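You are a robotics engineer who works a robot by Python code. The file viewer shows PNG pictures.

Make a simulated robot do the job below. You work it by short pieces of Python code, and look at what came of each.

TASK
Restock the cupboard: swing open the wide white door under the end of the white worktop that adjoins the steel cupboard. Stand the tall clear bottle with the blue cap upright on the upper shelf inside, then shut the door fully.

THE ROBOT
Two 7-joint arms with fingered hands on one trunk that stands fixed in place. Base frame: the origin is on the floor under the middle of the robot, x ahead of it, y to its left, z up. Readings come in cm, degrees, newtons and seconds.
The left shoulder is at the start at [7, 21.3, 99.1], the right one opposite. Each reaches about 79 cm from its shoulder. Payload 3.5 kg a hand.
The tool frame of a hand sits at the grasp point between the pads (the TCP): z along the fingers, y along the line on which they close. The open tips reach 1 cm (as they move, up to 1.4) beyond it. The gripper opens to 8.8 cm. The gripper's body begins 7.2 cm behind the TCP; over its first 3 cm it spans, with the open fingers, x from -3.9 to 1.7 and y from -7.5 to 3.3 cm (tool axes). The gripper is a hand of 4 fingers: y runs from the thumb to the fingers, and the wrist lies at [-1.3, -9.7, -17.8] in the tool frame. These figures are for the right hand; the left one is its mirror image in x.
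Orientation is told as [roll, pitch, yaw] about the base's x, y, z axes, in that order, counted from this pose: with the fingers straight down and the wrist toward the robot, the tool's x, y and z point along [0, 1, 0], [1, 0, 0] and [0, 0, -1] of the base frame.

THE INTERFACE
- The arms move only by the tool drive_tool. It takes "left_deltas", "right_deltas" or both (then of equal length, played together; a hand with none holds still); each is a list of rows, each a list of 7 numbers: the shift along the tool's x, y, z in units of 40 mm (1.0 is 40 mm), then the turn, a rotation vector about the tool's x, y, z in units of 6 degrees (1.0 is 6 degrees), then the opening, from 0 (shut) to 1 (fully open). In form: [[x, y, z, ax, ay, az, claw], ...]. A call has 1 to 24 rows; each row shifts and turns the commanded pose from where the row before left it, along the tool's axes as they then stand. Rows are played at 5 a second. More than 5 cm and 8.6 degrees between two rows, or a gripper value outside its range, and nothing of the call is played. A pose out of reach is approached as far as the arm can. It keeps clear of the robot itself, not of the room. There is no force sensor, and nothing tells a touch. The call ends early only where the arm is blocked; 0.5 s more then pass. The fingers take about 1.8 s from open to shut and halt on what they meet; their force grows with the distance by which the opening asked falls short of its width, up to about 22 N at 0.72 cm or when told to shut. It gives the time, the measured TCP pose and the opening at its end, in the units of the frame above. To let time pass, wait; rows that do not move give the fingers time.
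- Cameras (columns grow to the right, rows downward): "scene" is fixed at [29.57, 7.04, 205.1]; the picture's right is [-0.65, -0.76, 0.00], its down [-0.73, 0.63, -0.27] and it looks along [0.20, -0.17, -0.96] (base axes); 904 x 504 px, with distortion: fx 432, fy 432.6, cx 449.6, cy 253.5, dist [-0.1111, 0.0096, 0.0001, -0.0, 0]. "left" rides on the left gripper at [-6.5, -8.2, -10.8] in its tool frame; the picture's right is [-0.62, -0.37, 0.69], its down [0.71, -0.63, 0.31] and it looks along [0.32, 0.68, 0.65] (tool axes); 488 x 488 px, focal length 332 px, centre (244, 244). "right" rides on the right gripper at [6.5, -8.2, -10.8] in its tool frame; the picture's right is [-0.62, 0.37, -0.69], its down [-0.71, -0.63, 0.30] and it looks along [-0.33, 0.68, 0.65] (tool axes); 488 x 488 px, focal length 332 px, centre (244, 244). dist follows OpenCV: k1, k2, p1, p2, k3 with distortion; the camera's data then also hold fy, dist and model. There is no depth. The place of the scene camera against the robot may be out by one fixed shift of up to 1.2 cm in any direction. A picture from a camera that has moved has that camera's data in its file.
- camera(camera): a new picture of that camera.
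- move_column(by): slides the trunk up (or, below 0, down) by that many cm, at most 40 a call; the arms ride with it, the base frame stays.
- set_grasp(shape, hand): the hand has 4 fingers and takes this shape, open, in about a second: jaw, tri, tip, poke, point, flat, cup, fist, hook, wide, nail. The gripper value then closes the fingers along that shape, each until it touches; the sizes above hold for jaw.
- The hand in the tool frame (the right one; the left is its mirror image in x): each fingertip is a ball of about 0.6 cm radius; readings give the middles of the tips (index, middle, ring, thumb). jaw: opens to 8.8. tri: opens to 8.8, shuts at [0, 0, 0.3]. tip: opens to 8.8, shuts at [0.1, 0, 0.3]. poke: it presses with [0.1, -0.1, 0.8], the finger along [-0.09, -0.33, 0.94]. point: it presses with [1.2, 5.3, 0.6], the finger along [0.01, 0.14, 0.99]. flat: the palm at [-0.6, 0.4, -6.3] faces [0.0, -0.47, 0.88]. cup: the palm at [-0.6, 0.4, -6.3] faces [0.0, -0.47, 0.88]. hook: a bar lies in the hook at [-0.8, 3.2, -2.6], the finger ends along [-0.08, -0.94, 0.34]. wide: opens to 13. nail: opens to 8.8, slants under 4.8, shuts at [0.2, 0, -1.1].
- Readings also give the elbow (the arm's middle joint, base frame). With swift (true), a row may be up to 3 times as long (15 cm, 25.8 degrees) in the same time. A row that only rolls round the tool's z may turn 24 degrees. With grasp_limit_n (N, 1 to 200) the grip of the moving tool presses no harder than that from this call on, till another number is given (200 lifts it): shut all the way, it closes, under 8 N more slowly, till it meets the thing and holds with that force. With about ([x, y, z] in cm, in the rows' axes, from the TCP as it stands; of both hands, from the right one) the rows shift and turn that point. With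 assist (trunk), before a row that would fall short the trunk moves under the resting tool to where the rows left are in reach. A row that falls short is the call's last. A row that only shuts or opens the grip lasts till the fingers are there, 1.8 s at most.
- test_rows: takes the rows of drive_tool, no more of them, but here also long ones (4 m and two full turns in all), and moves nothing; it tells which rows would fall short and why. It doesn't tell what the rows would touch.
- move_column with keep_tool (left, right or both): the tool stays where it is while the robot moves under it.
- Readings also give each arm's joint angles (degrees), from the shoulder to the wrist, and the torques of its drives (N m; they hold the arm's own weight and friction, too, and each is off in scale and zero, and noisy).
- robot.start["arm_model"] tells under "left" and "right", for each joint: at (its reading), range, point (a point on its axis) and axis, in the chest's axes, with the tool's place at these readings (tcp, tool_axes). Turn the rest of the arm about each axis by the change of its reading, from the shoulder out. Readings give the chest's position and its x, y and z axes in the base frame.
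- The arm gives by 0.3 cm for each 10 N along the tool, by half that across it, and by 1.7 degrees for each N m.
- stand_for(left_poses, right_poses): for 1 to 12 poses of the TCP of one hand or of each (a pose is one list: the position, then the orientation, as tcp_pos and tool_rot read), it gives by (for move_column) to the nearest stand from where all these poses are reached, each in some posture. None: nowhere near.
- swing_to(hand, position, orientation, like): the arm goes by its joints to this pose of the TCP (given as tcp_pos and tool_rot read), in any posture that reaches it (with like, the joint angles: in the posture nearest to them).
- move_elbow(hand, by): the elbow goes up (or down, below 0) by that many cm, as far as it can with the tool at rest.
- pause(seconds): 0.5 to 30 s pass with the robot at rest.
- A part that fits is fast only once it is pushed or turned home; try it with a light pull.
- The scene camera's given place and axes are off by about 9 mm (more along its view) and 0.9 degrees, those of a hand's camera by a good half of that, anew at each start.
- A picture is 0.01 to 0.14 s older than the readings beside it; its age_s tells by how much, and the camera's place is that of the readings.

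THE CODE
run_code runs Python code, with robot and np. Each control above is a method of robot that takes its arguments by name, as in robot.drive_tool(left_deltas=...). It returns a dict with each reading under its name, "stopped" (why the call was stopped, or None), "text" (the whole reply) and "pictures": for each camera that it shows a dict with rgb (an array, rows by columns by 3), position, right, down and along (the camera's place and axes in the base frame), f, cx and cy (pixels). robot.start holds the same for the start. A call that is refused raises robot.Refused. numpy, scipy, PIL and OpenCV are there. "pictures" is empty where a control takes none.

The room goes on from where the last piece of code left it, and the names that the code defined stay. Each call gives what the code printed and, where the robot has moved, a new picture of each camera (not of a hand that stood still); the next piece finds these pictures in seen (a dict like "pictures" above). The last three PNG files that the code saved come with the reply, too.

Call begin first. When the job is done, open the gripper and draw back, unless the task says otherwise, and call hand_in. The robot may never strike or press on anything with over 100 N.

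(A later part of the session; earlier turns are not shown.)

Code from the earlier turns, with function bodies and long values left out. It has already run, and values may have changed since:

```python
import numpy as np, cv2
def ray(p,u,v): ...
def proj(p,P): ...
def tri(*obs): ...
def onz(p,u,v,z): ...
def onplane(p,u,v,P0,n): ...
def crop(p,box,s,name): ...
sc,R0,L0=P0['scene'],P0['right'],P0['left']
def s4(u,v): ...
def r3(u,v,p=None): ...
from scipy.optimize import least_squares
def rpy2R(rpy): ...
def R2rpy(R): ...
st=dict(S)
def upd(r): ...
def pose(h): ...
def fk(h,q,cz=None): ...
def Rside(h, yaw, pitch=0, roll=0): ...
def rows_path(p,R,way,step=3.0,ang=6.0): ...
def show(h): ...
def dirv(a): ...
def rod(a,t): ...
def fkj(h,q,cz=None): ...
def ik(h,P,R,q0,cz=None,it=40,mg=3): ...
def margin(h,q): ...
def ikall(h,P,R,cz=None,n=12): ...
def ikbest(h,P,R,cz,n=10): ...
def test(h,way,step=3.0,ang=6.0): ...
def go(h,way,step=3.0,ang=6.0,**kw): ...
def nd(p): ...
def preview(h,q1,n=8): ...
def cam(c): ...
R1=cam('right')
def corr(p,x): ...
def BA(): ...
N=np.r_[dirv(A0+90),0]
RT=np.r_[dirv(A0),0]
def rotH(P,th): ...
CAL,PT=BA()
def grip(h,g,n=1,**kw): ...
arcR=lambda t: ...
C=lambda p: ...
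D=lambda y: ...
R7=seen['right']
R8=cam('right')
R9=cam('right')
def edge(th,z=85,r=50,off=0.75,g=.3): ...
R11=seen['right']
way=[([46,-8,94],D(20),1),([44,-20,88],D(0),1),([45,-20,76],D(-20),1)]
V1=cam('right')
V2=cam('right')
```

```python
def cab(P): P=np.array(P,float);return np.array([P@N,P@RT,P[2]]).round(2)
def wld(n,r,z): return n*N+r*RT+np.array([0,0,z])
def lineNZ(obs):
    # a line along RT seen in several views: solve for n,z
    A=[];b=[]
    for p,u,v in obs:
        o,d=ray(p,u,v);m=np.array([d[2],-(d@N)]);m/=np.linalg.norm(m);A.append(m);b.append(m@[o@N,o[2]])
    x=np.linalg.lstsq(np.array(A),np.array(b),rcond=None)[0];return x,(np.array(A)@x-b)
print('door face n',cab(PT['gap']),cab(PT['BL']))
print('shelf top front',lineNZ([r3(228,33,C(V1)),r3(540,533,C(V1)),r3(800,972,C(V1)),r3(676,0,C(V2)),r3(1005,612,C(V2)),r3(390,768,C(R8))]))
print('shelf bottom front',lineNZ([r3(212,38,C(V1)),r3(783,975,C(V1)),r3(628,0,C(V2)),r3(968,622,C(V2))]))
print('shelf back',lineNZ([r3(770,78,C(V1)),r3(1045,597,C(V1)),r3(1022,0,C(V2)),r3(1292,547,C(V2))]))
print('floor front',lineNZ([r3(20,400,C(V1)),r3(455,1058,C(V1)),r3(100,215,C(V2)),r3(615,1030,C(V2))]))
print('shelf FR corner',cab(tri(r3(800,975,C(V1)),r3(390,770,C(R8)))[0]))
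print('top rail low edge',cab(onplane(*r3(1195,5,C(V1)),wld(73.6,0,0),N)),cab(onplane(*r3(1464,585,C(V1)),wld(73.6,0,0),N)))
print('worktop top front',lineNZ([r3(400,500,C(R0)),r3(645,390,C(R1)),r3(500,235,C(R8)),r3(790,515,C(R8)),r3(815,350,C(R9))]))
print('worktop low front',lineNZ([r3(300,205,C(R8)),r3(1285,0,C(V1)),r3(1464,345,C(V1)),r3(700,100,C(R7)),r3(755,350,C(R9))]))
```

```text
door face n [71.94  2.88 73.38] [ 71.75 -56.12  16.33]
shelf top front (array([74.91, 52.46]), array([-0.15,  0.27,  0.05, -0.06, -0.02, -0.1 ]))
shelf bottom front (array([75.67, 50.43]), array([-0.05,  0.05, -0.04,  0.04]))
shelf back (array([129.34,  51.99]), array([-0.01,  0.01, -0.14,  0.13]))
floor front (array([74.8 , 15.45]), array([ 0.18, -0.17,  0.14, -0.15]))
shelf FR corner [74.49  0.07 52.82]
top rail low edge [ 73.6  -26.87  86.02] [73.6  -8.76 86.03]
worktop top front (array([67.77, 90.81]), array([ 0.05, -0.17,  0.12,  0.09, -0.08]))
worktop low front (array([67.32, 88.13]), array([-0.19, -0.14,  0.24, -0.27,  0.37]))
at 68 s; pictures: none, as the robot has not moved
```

```python
for dz in(8,18,26):
  for yaw,pit in((0,10),(12,10),(0,20)):
    out=[]
    for P in([71.5,-51.3],[60,-48],[54,-32],[75,-47]):
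        s=ikall('right',np.r_[P,102],Rside('right',yaw,pit),102+dz,14)
        out.append(f"{margin('right',s[0]):.0f} {s[0].round(0)}" if s else '-')
    print(dz,yaw,pit,out)
```

```text
8 0 10 ['67 [99. 56. 65. 71. 10. 48. 19.]', '37 [127.  72.  37. 107.  12.  65.  25.]', '14 [108.  62.  49. 130. -23. 101.  -3.]', '61 [90. 49. 79. 63.  9. 51. 12.]']
8 12 10 ['62 [108.  58.  47.  70.  -1.  32.  21.]', '38 [132.  80.  31. 106.  -5.  47.   5.]', '12 [128.  51.  10. 132. -66.  84. -21.]', '53 [117.  33.  13.  64.   5.  32.  61.]']
8 0 20 ['60 [92. 57. 86. 68. 24. 47.  9.]', '39 [127.  69.  47. 105.  42.  58.  39.]', '12 [ 60.  64. 113. 130. -13. 103. -27.]', '51 [110.  38.  47.  58.  33.  36.  43.]']
18 0 10 ['60 [98. 43. 35. 62.  7. 47. 49.]', '46 [ 70.  72.  77.  98. -34.  62. -13.]', '14 [104.  50.  35. 122. -13. 101.  25.]', '51 [90. 38. 51. 53.  9. 47. 40.]']
18 12 10 ['59 [102.  42.  18.  61. -10.  37.  50.]', '47 [118.  62.  10.  97. -33.  52.  16.]', '20 [119.  29.  -3. 124. -43.  90.  30.]', '53 [93. 41. 38. 55. -6. 36. 38.]']
18 0 20 ['61 [79. 54. 84. 63.  8. 46.  6.]', '43 [125.  47.  13. 101.  25.  58.  64.]', '17 [ 86.  62.  64. 124. -12.  98.   2.]', '52 [84. 43. 75. 54. 14. 46. 16.]']
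26 0 10 ['44 [84. 34. 30. 46.  7. 45. 63.]', '47 [101.  24.   2.  87.  37.  65. 113.]', '14 [ 90.  45.  40. 111.   3. 101.  46.]', '32 [76. 29. 49. 34.  4. 42. 46.]']
26 12 10 ['42 [ 80.  40.  33.  44. -16.  35.  45.]', '50 [102.  42.  -2.  86. -34.  62.  45.]', '22 [104.  32.  12. 114.  -1.  93.  63.]', '34 [82. 23.  8. 36.  2. 35. 80.]']
26 0 20 ['49 [82. 43. 56. 51.  6. 41. 31.]', '52 [ 72.  67.  70.  92. -18.  62.   1.]', '19 [ 87.  52.  47. 115. -13.  96.  19.]', '38 [74. 35. 71. 40.  5. 40. 20.]']
at 68 s; pictures: none, as the robot has not moved
```

```python
r=upd(robot.move_column(by=15));show('right')
Rb=Rside('right',3,10)
way=[([48,-27,88],Rside('right',10,55),1),([52,-32,100],Rside('right',10,25),1),([56,-44,103],Rb,1)]
test('right',way)
```

```text
right [ 44.74 -22.06  72.8 ] rpy [0.0, 0.2, -29.9] z [-0.  0. -1.] x [0.5  0.87 0.  ] w 8.26 q [86.1, 25.5, 43.5, 103.7, 55.6, 49.1, 20.5] elb [34.64, -32.36, 114.1] chest 118.08 tq [9.83, 0.3, 3.76, 0.63, 0.55, 0.64, 0.17]
every row is in reach
right fingertips at the last pose, as now bent (base frame): [[56.6, -48.7, 103.8], [56.5, -48.8, 102.3], [55.8, -49.0, 101.0], [55.8, -38.8, 103.2]]
at 70 s; pictures: scene, right, left
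```

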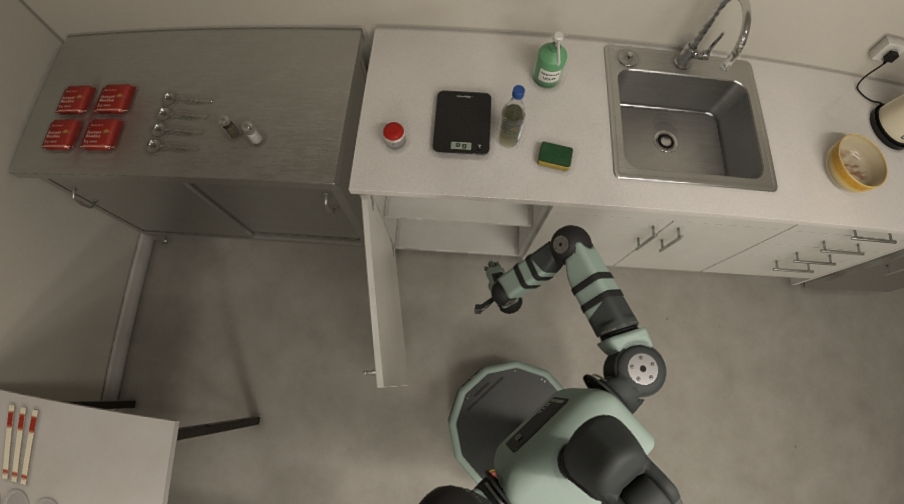

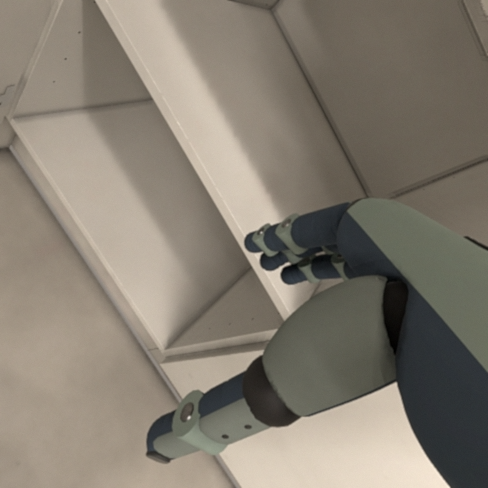

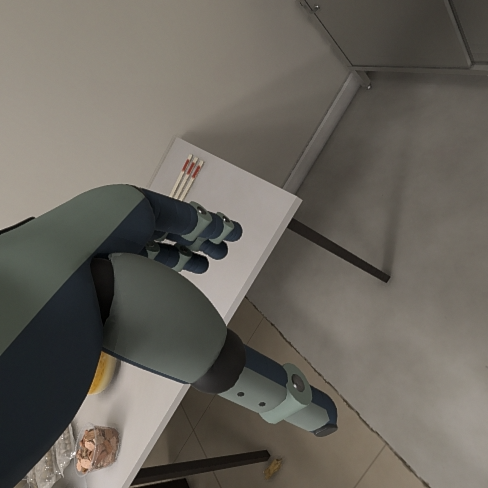

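```python
go('right',way[:2]);B1=cam('right')
go('right',[([57,-49,103],Rb,1)]);B2=cam('right')
crop(B1,(0,0,488,488),3,'a.png');crop(B2,(0,0,488,488),3,'b.png')
```

```text
right [ 52.11 -31.85 100.11] rpy [64.8, 0.1, -79.9] z [ 0.89  0.16 -0.43] x [0.42 0.07 0.9 ] w 8.26 q [123.0, -0.6, 6.3, 129.7, 70.0, 54.3, 147.5] elb [33.19, -20.72, 131.74] chest 118.27 tq [8.74, -0.6, -1.19, -0.48, 1.65, 0.23, 0.11]
right [ 56.8  -48.77 102.99] rpy [80.0, -0.5, -87.2] z [ 0.98  0.05 -0.17] x [0.17 0.02 0.98] w 8.26 q [120.4, 10.6, -21.8, 108.2, 28.3, 63.7, 125.1] elb [33.31, -28.19, 130.59] chest 118.28 tq [9.99, -2.14, -3.13, -2.06, 1.2, 0.73, 0.09]
at 77 s; pictures: scene, right, a.png, b.png
```

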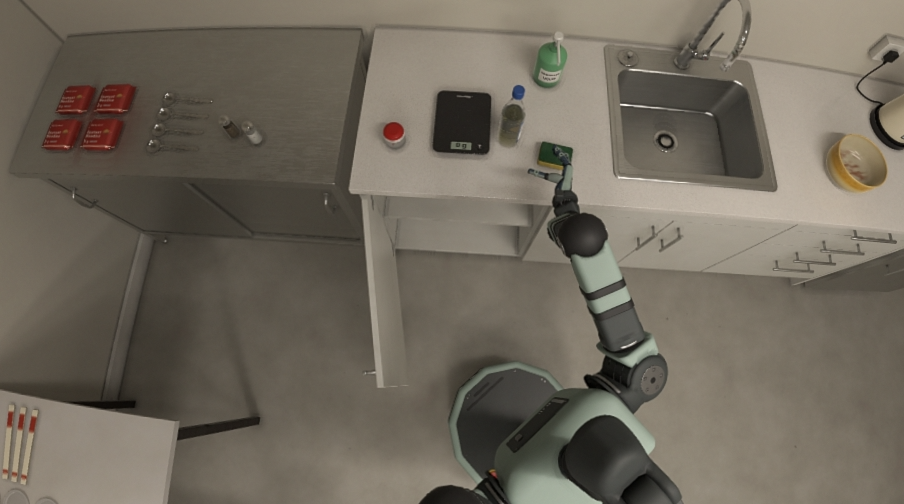

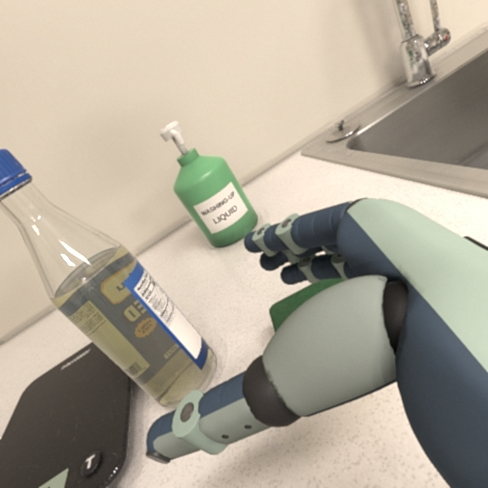

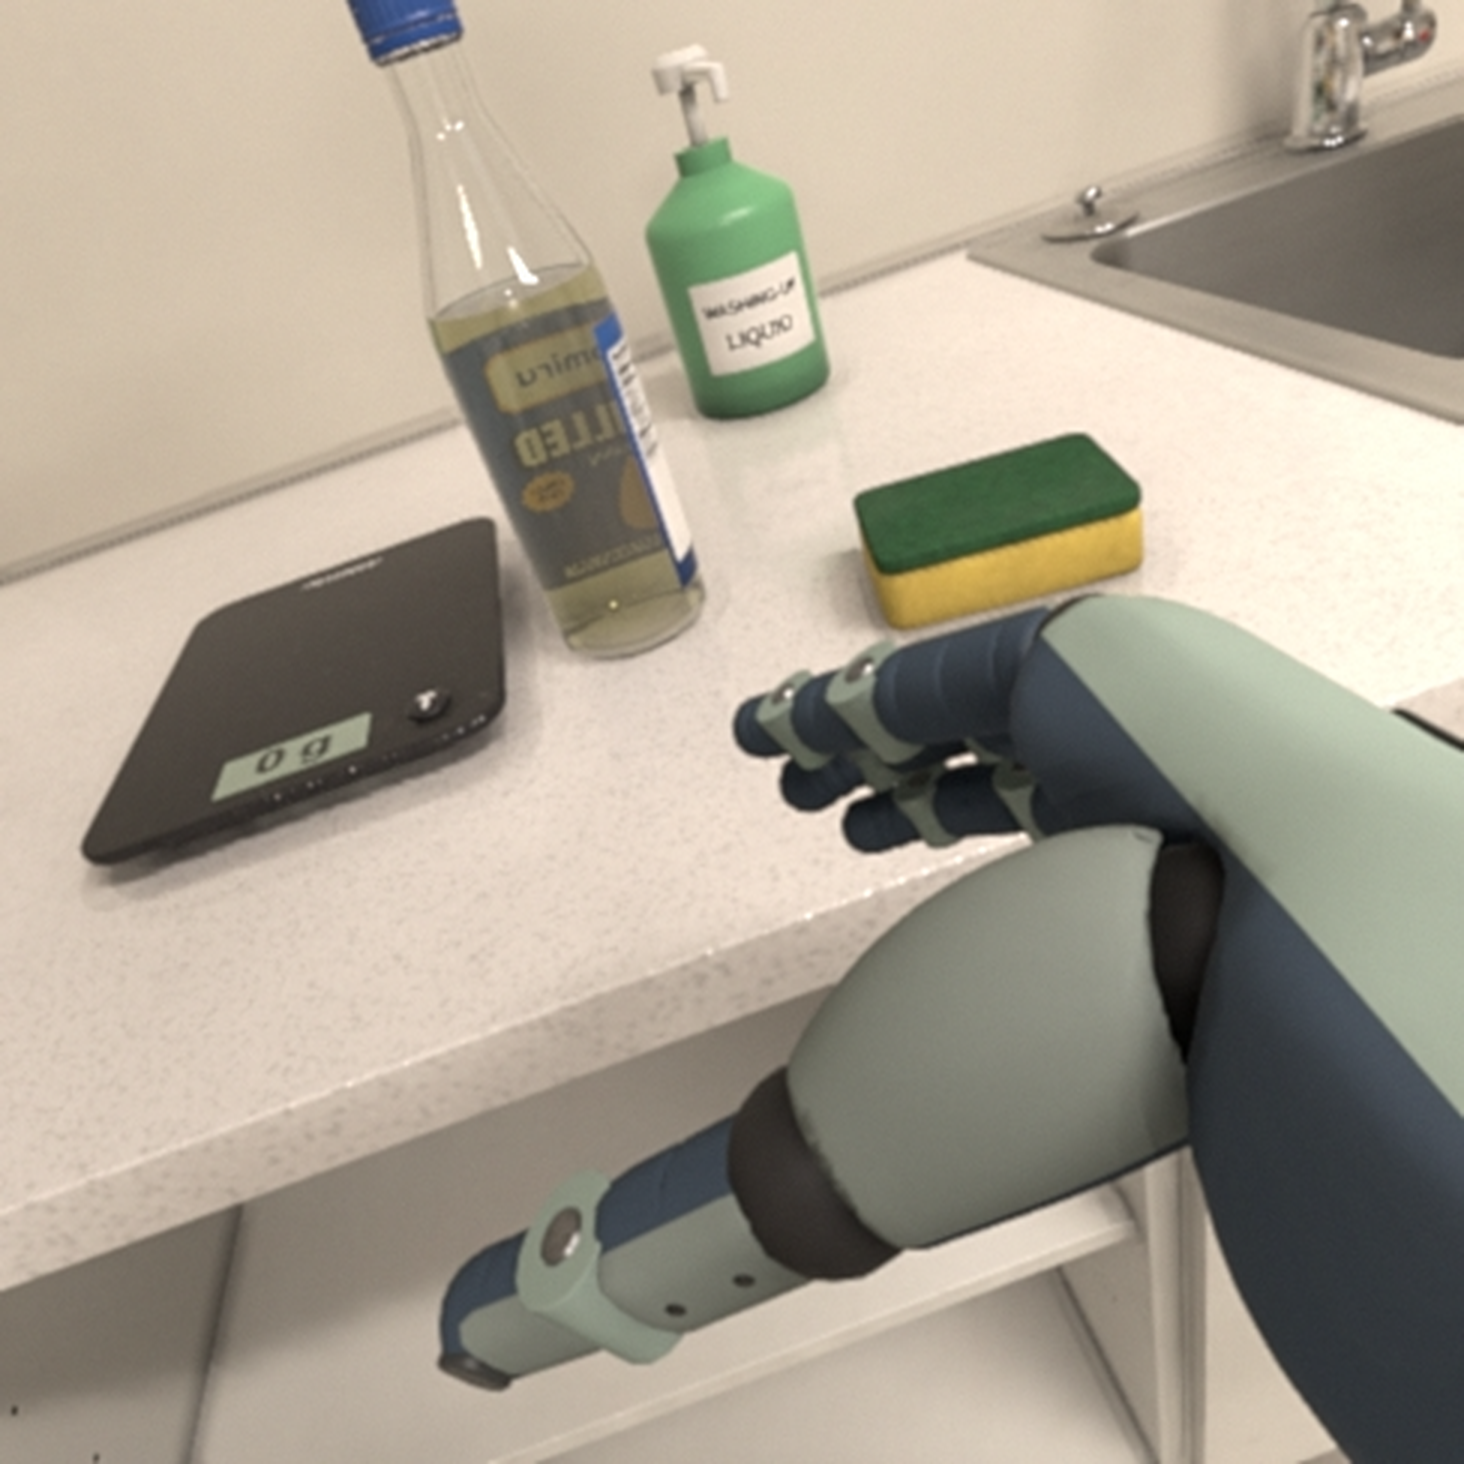

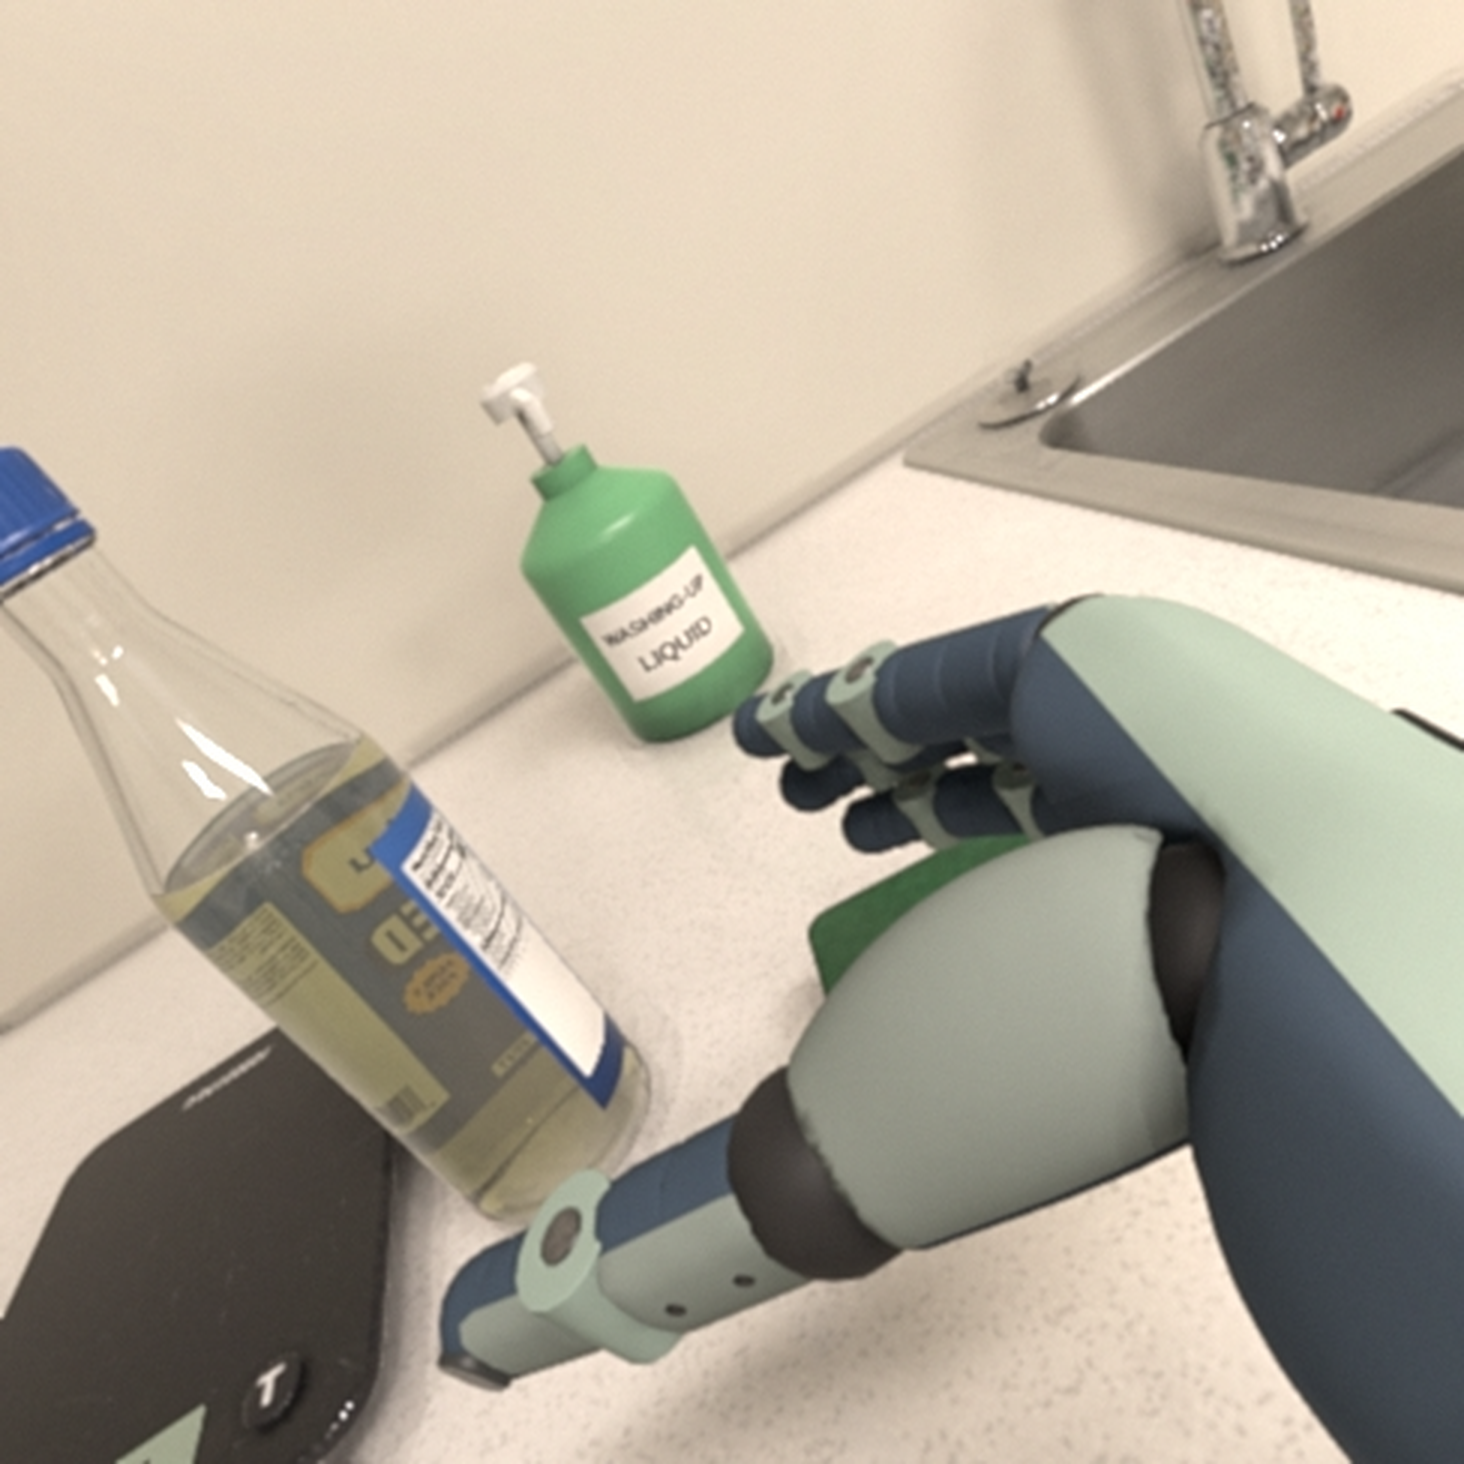

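```python
sil=[(B1,440,350),(B1,500,495),(B1,553,612),(B1,608,292),(B1,655,445),(B1,703,585),(B2,178,930),(B2,330,1075),(B2,465,1195),(B2,408,775),(B2,520,910),(B2,635,1050),(R8,790,50),(R8,830,18)]
def f(x):
    r=[]
    for p,u,v in sil:
        o,d=ray(*r3(u,v,C(p)));d2=d[:2]/np.linalg.norm(d[:2]);w=x[:2]-o[:2]
        r.append(abs(w[0]*d2[1]-w[1]*d2[0])-x[2])
    return r
s=least_squares(f,[71,-51,3]);print(s.x,s.fun);BX=s.x[:2];BR_=s.x[2]
def zat(p,u,v,xy):
    o,d=ray(*r3(u,v,C(p)));t=((xy-o[:2])@d[:2])/(d[:2]@d[:2]);return o[2]+t*d[2]
print('shoulder z',zat(B2,165,905,BX),zat(B2,380,745,BX),'cap bottom',zat(B1,420,45,BX),'cap top',zat(B2,20,450,BX))
o=C(B1)['position'][:2];fr=BX+(o-BX)/np.linalg.norm(o-BX)*(BR_-0.3)
print('base z',zat(B1,643,650,fr))
print('tare',tri(r3(428,699,C(B1)),r3(270,1386,C(B2)),r3(697,572,C(R0)),r3(922,546,C(R1))))
print('worktop',lineNZ([r3(400,500,C(R0)),r3(645,390,C(R1)),r3(500,235,C(R8)),r3(790,515,C(R8)),r3(815,350,C(R9)),r3(710,952,C(B1)),r3(350,1083,C(B1))]))
print('shelf',lineNZ([r3(228,33,C(V1)),r3(540,533,C(V1)),r3(800,972,C(V1)),r3(676,0,C(V2)),r3(1005,612,C(V2)),r3(390,768,C(R8)),r3(1130,1222,C(B1)),r3(600,1415,C(B1))]))
```

```text
[ 71.91 -52.32   3.23] [-0.03  0.08  0.01 -0.09 -0.21 -0.13 -0.    0.03 -0.09  0.05  0.03 -0.03  0.09  0.29]
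shoulder z 104.51788342252222 104.32810610806614 cap bottom 112.04627722207617 cap top 114.21435398853183
base z 91.01230867036784
tare (array([ 74.96, -43.25,  92.8 ]), [0.1, 0.12, 0.08, 0.13])
worktop (array([68.  , 90.73]), array([-0.11, -0.27,  0.06,  0.03, -0.13,  0.18,  0.23]))
shelf (array([75.44, 52.09]), array([-0.27,  0.15, -0.06,  0.05,  0.09, -0.39,  0.02,  0.44]))
at 77 s; pictures: none, as the robot has not moved
```

```python
r=upd(robot.set_grasp(shape='wide',hand='right'));show('right');print(st['right_fingertips'])
fb=np.r_[dirv(3),0];BG=np.r_[BX,101.0]+1.2*fb
way=[(BG-8*fb,Rb,.85)]
test('right',way+[(BG,Rb,.85)])
go('right',way,step=2);print(st['right_fingertips']);B3=cam('right');crop(B3,(0,0,488,488),3,'a.png')
```

```text
right [ 56.78 -48.77 102.99] rpy [80.0, -0.5, -87.2] z [ 0.98  0.05 -0.17] x [0.17 0.02 0.98] w 12.74 q [120.4, 10.6, -21.8, 108.2, 28.3, 63.7, 125.1] elb [33.31, -28.19, 130.59] chest 118.28 tq [9.75, -2.41, -3.27, -2.07, 1.14, 0.72, 0.08]
[[0.49, 6.92, -1.12], [-0.92, 7.02, -0.96], [-2.34, 6.9, -1.23], [0.06, -7.05, -1.25]]
every row is in reach
right fingertips at the last pose, as now bent (base frame): [[72.5, -59.4, 101.9], [72.4, -59.5, 100.5], [72.0, -59.4, 99.1], [71.5, -45.5, 101.5]]
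right [ 65.   -52.89 101.19] rpy [80.0, 0.2, -87.3] z [ 0.98  0.05 -0.17] x [0.17 0.   0.98] w 11.02 q [109.2, 11.3, -26.9, 82.1, 15.8, 47.7, 120.0] elb [34.61, -28.17, 125.25] chest 117.94 tq [11.54, -1.86, -4.04, -2.95, 1.24, 0.76, 0.1]
[[0.45, 6.04, -0.4], [-0.87, 5.98, -0.29], [-2.24, 6.18, -0.72], [-0.01, -6.1, -0.51]]
at 79 s; pictures: scene, right, a.png
```

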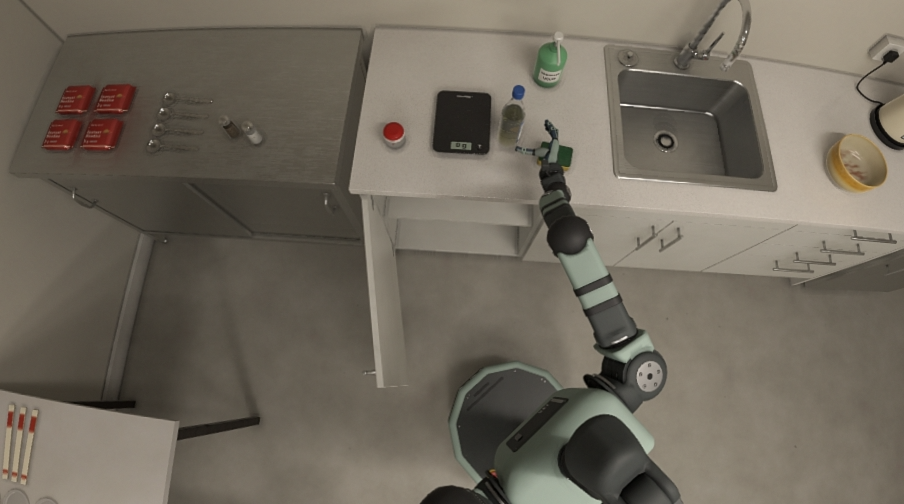

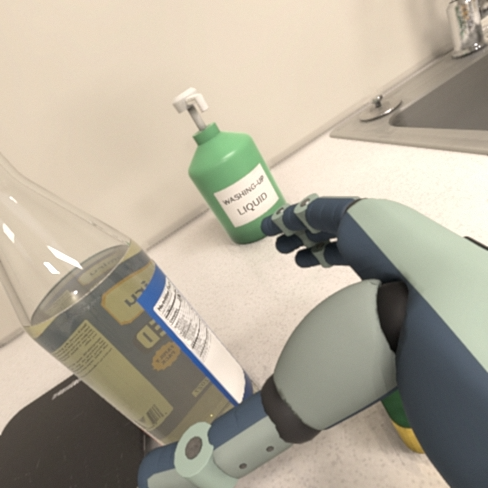

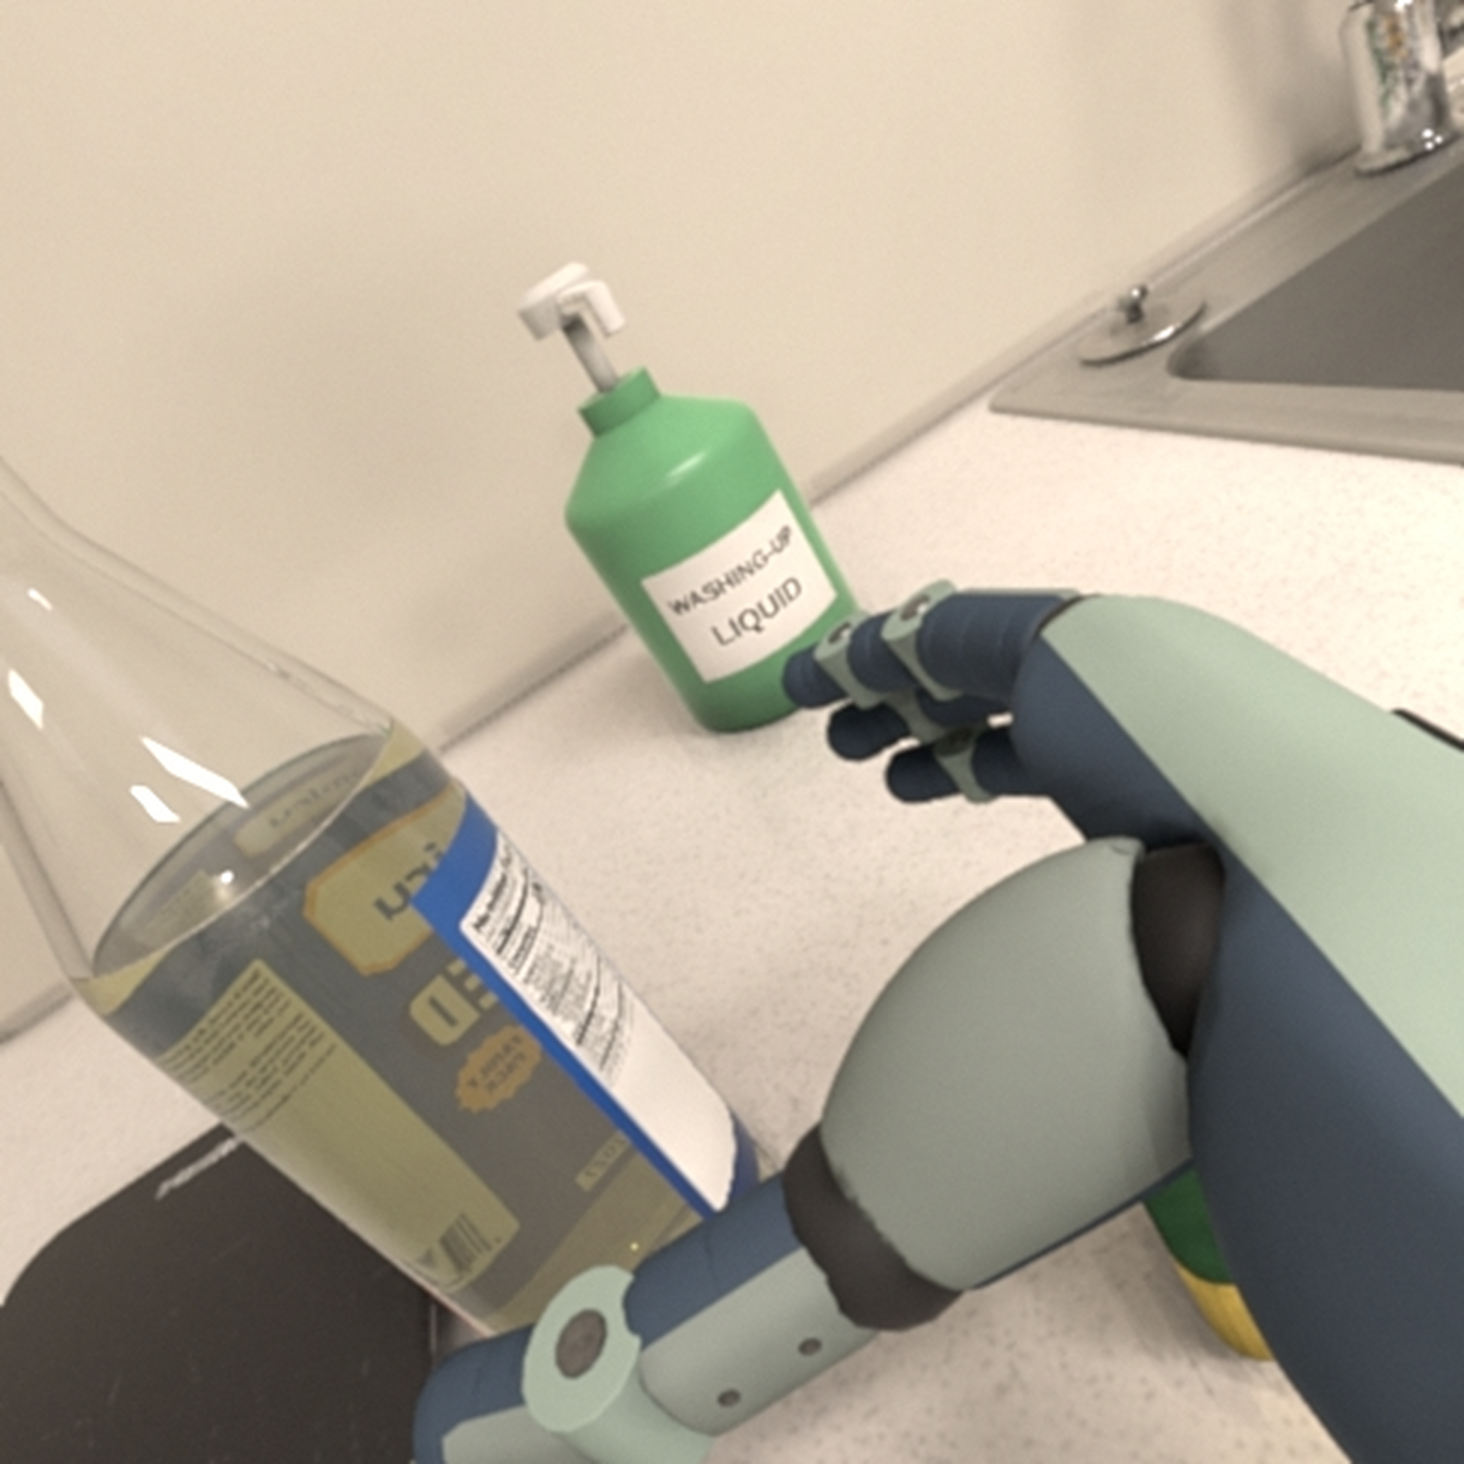

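```python
sil+=[(B3,110,1022),(B3,290,1172),(B3,470,1320),(B3,450,778),(B3,610,965),(B3,755,1145)]
s=least_squares(f,[71,-51,3]);print(s.x,np.round(s.fun,2));BX=s.x[:2];BR_=s.x[2]
BG=np.r_[BX,101.0]+1.2*fb
go('right',[(BG,Rb,.85)],step=1.2);print(BG);B4=cam('right');crop(B4,(0,0,488,488),3,'a.png')
S7=cam('scene');crop(S7,(470,70,600,200),8,'b.png')
```

```text
[ 71.99 -52.4    3.24] [-0.03  0.08  0.01 -0.08 -0.2  -0.13  0.04  0.08 -0.05  0.02 -0.01 -0.06  0.1   0.31 -0.05 -0.04 -0.04  0.01  0.07 -0.01]
right [ 73.38 -52.31 101.14] rpy [80.2, 0.0, -86.7] z [ 0.98  0.06 -0.17] x [0.17 0.01 0.99] w 11.01 q [97.9, 12.8, -23.7, 53.9, 15.9, 30.4, 117.0] elb [35.65, -29.13, 119.57] chest 118.44 tq [12.23, -1.25, -3.39, -3.86, 1.24, 0.94, 0.11]
[ 73.19 -52.33 101.  ]
at 82 s; pictures: scene, right, a.png, b.png
```

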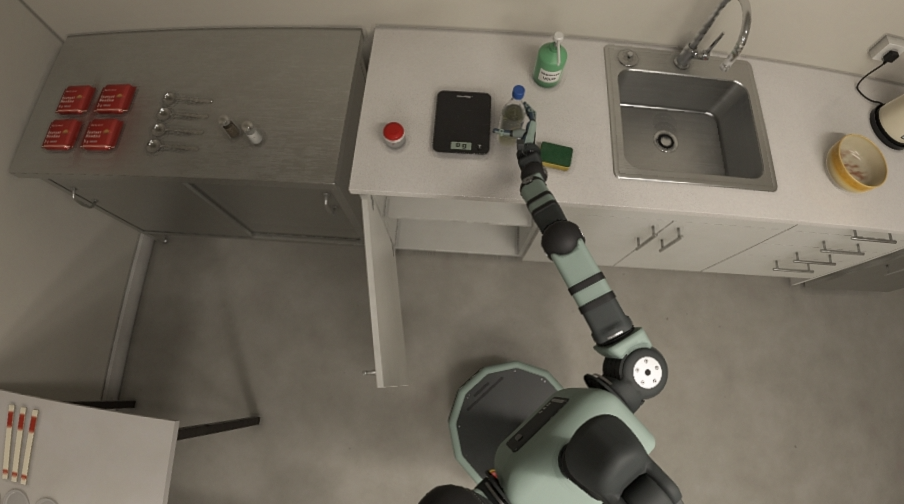

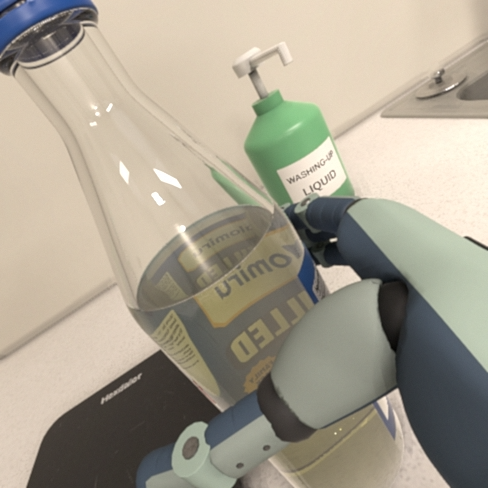

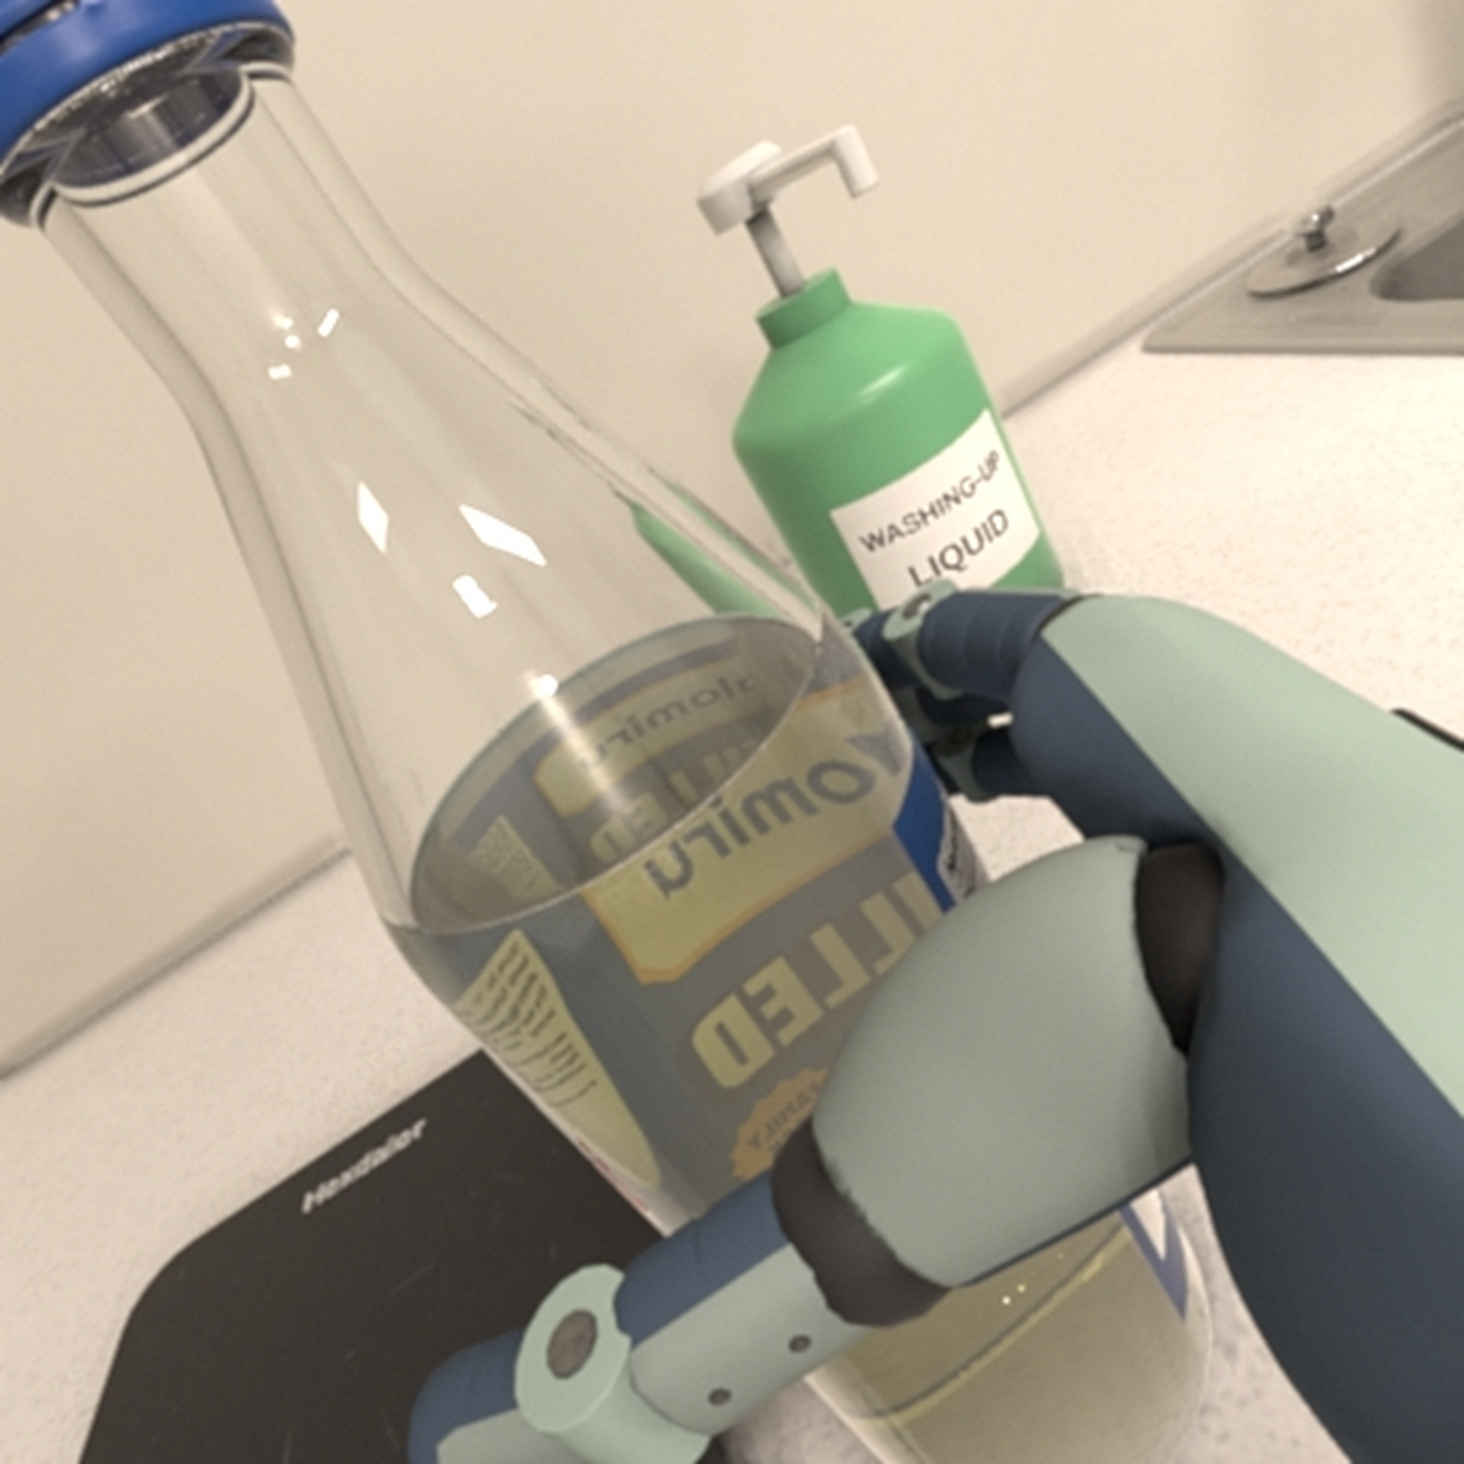

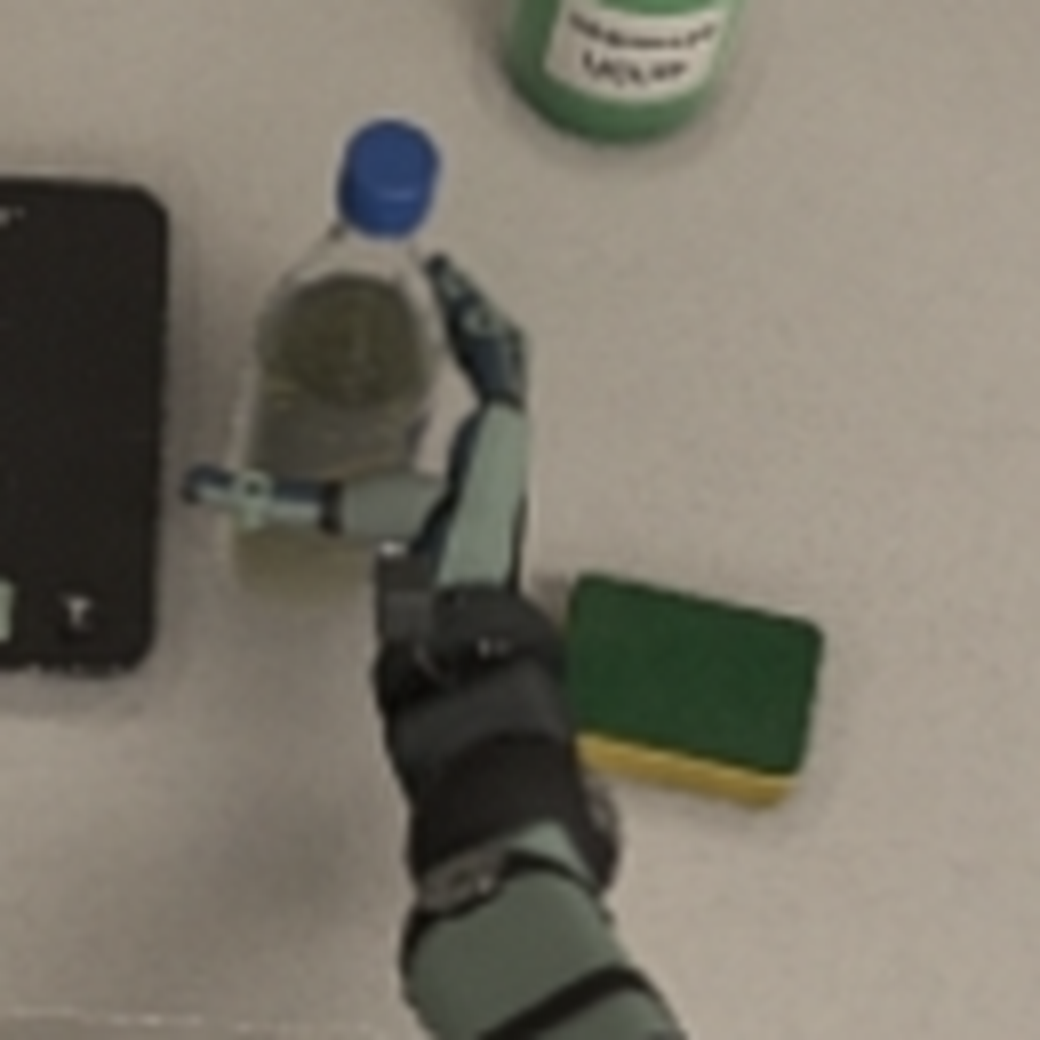

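```python
r=upd(robot.drive_tool(right_deltas=[[0,0,0,0,0,0,g] for g in (.8,.75,.7,.66,.62)]));show('right');print(st['right_fingertips'])
S7=cam('scene');crop(S7,(470,70,600,200),8,'b.png')
```

```text
right [ 73.41 -52.17 101.06] rpy [80.3, 0.0, -86.7] z [ 0.98  0.06 -0.17] x [0.17 0.01 0.99] w 7.75 q [98.0, 12.8, -23.7, 54.0, 15.9, 30.5, 117.0] elb [35.54, -29.12, 119.68] chest 118.44 tq [12.41, 0.11, -4.29, -4.22, 1.5, 0.79, 0.06]
[[0.47, 4.06, 0.34], [-0.96, 4.26, 0.44], [-2.28, 4.06, -0.04], [0.01, -4.22, 0.29]]
at 85 s; pictures: scene, right, b.png
```

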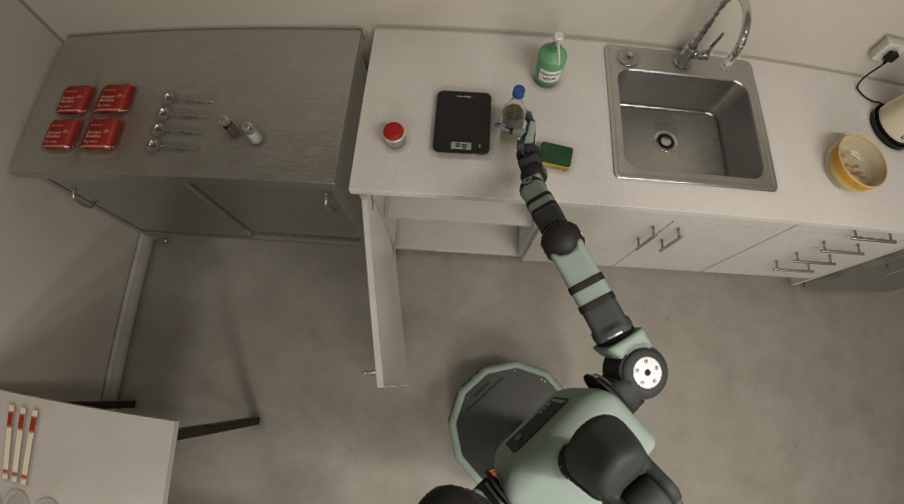

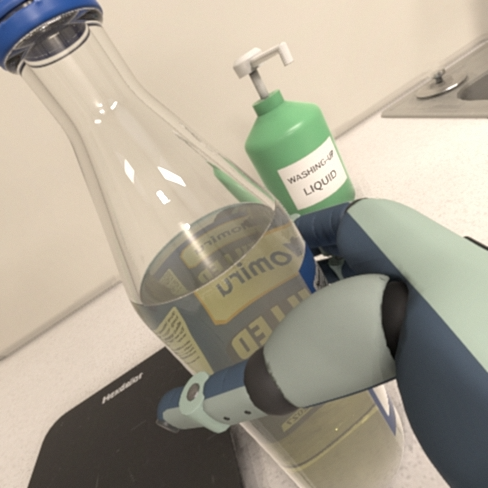

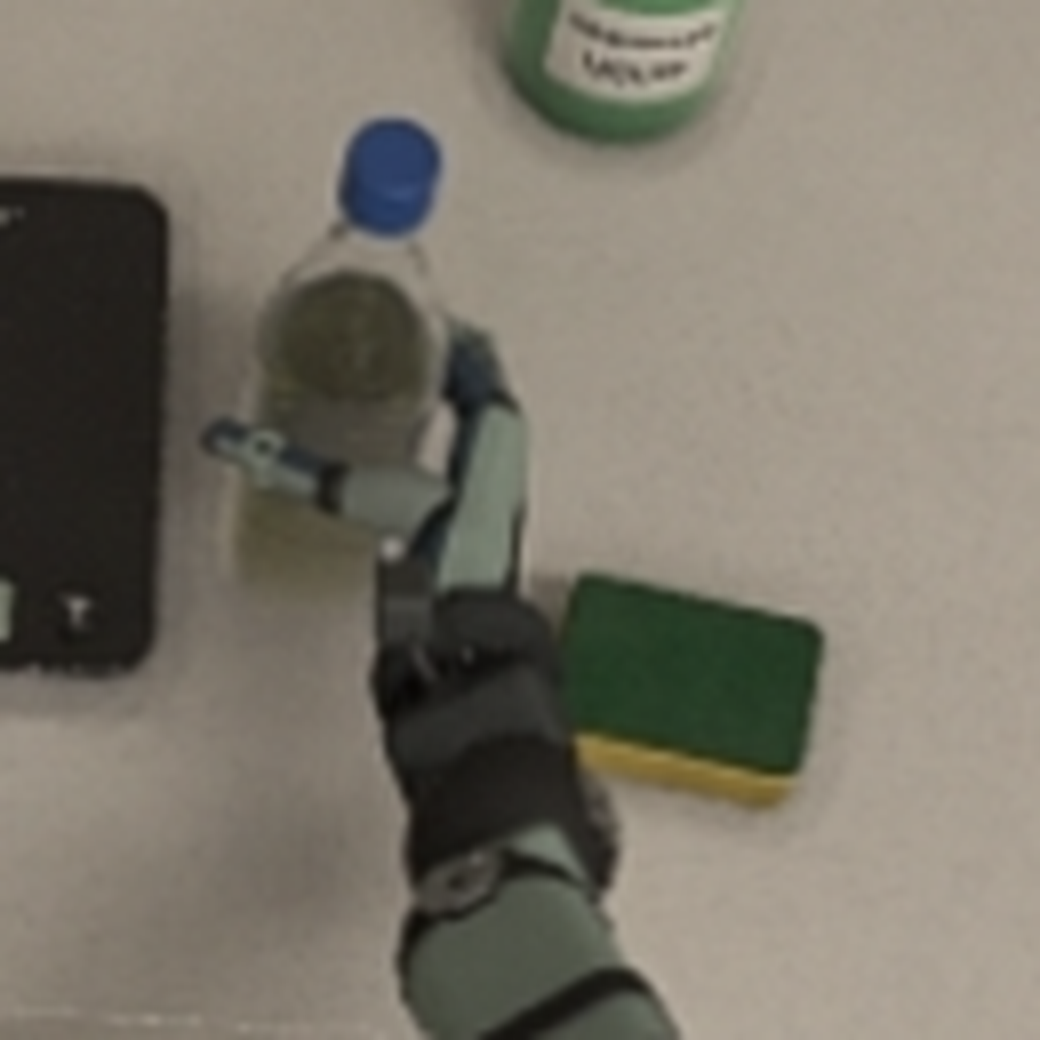

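```python
p_,R_=pose('right')
go('right',[(np.r_[BX,101.0]+0.75*fb,Rb,.62)],step=0.4)
r=upd(robot.drive_tool(right_deltas=[[0,0,0,0,0,0,g] for g in (.58,.55,.52,.49)]));show('right');print(st['right_fingertips'])
grip('right',0,2)
B5=cam('right');S7=cam('scene');crop(S7,(470,70,600,200),8,'b.png');crop(B5,(0,0,488,488),3,'a.png')
```

```text
right [ 72.71 -52.5  100.98] rpy [79.9, 0.3, -86.8] z [ 0.98  0.06 -0.18] x [0.18 0.   0.98] w 7.75 q [99.2, 12.8, -24.1, 56.4, 15.3, 31.5, 117.0] elb [35.36, -29.13, 120.14] chest 118.44 tq [11.96, -0.95, -3.7, -4.19, 1.0, 0.73, 0.06]
right [ 72.64 -52.42 101.1 ] rpy [79.8, 0.3, -86.9] z [ 0.98  0.05 -0.18] x [0.18 0.   0.98] w 6.59 q [99.2, 12.8, -24.0, 56.4, 15.4, 31.4, 117.0] elb [35.36, -29.13, 120.14] chest 118.44 tq [11.93, 0.05, -4.08, -3.84, 1.54, 0.71, 0.09]
[[0.51, 3.61, 0.48], [-0.9, 3.75, 0.43], [-2.38, 3.81, -0.02], [0.01, -3.31, 0.41]]
right [ 72.64 -52.45 101.09] rpy [79.8, 0.2, -86.9] z [ 0.98  0.05 -0.18] x [0.18 0.01 0.98] w 6.2 q [99.1, 12.8, -24.1, 56.4, 15.4, 31.5, 117.0] elb [35.46, -28.94, 120.35] chest 118.45 tq [12.18, -0.87, -3.59, -3.11, 1.3, 0.63, 0.13]
[[0.5, 3.53, 0.39], [-0.93, 3.67, 0.41], [-2.28, 3.7, 0.0], [-0.07, -3.28, 0.32]]
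at 88 s; pictures: scene, right, b.png, a.png
```

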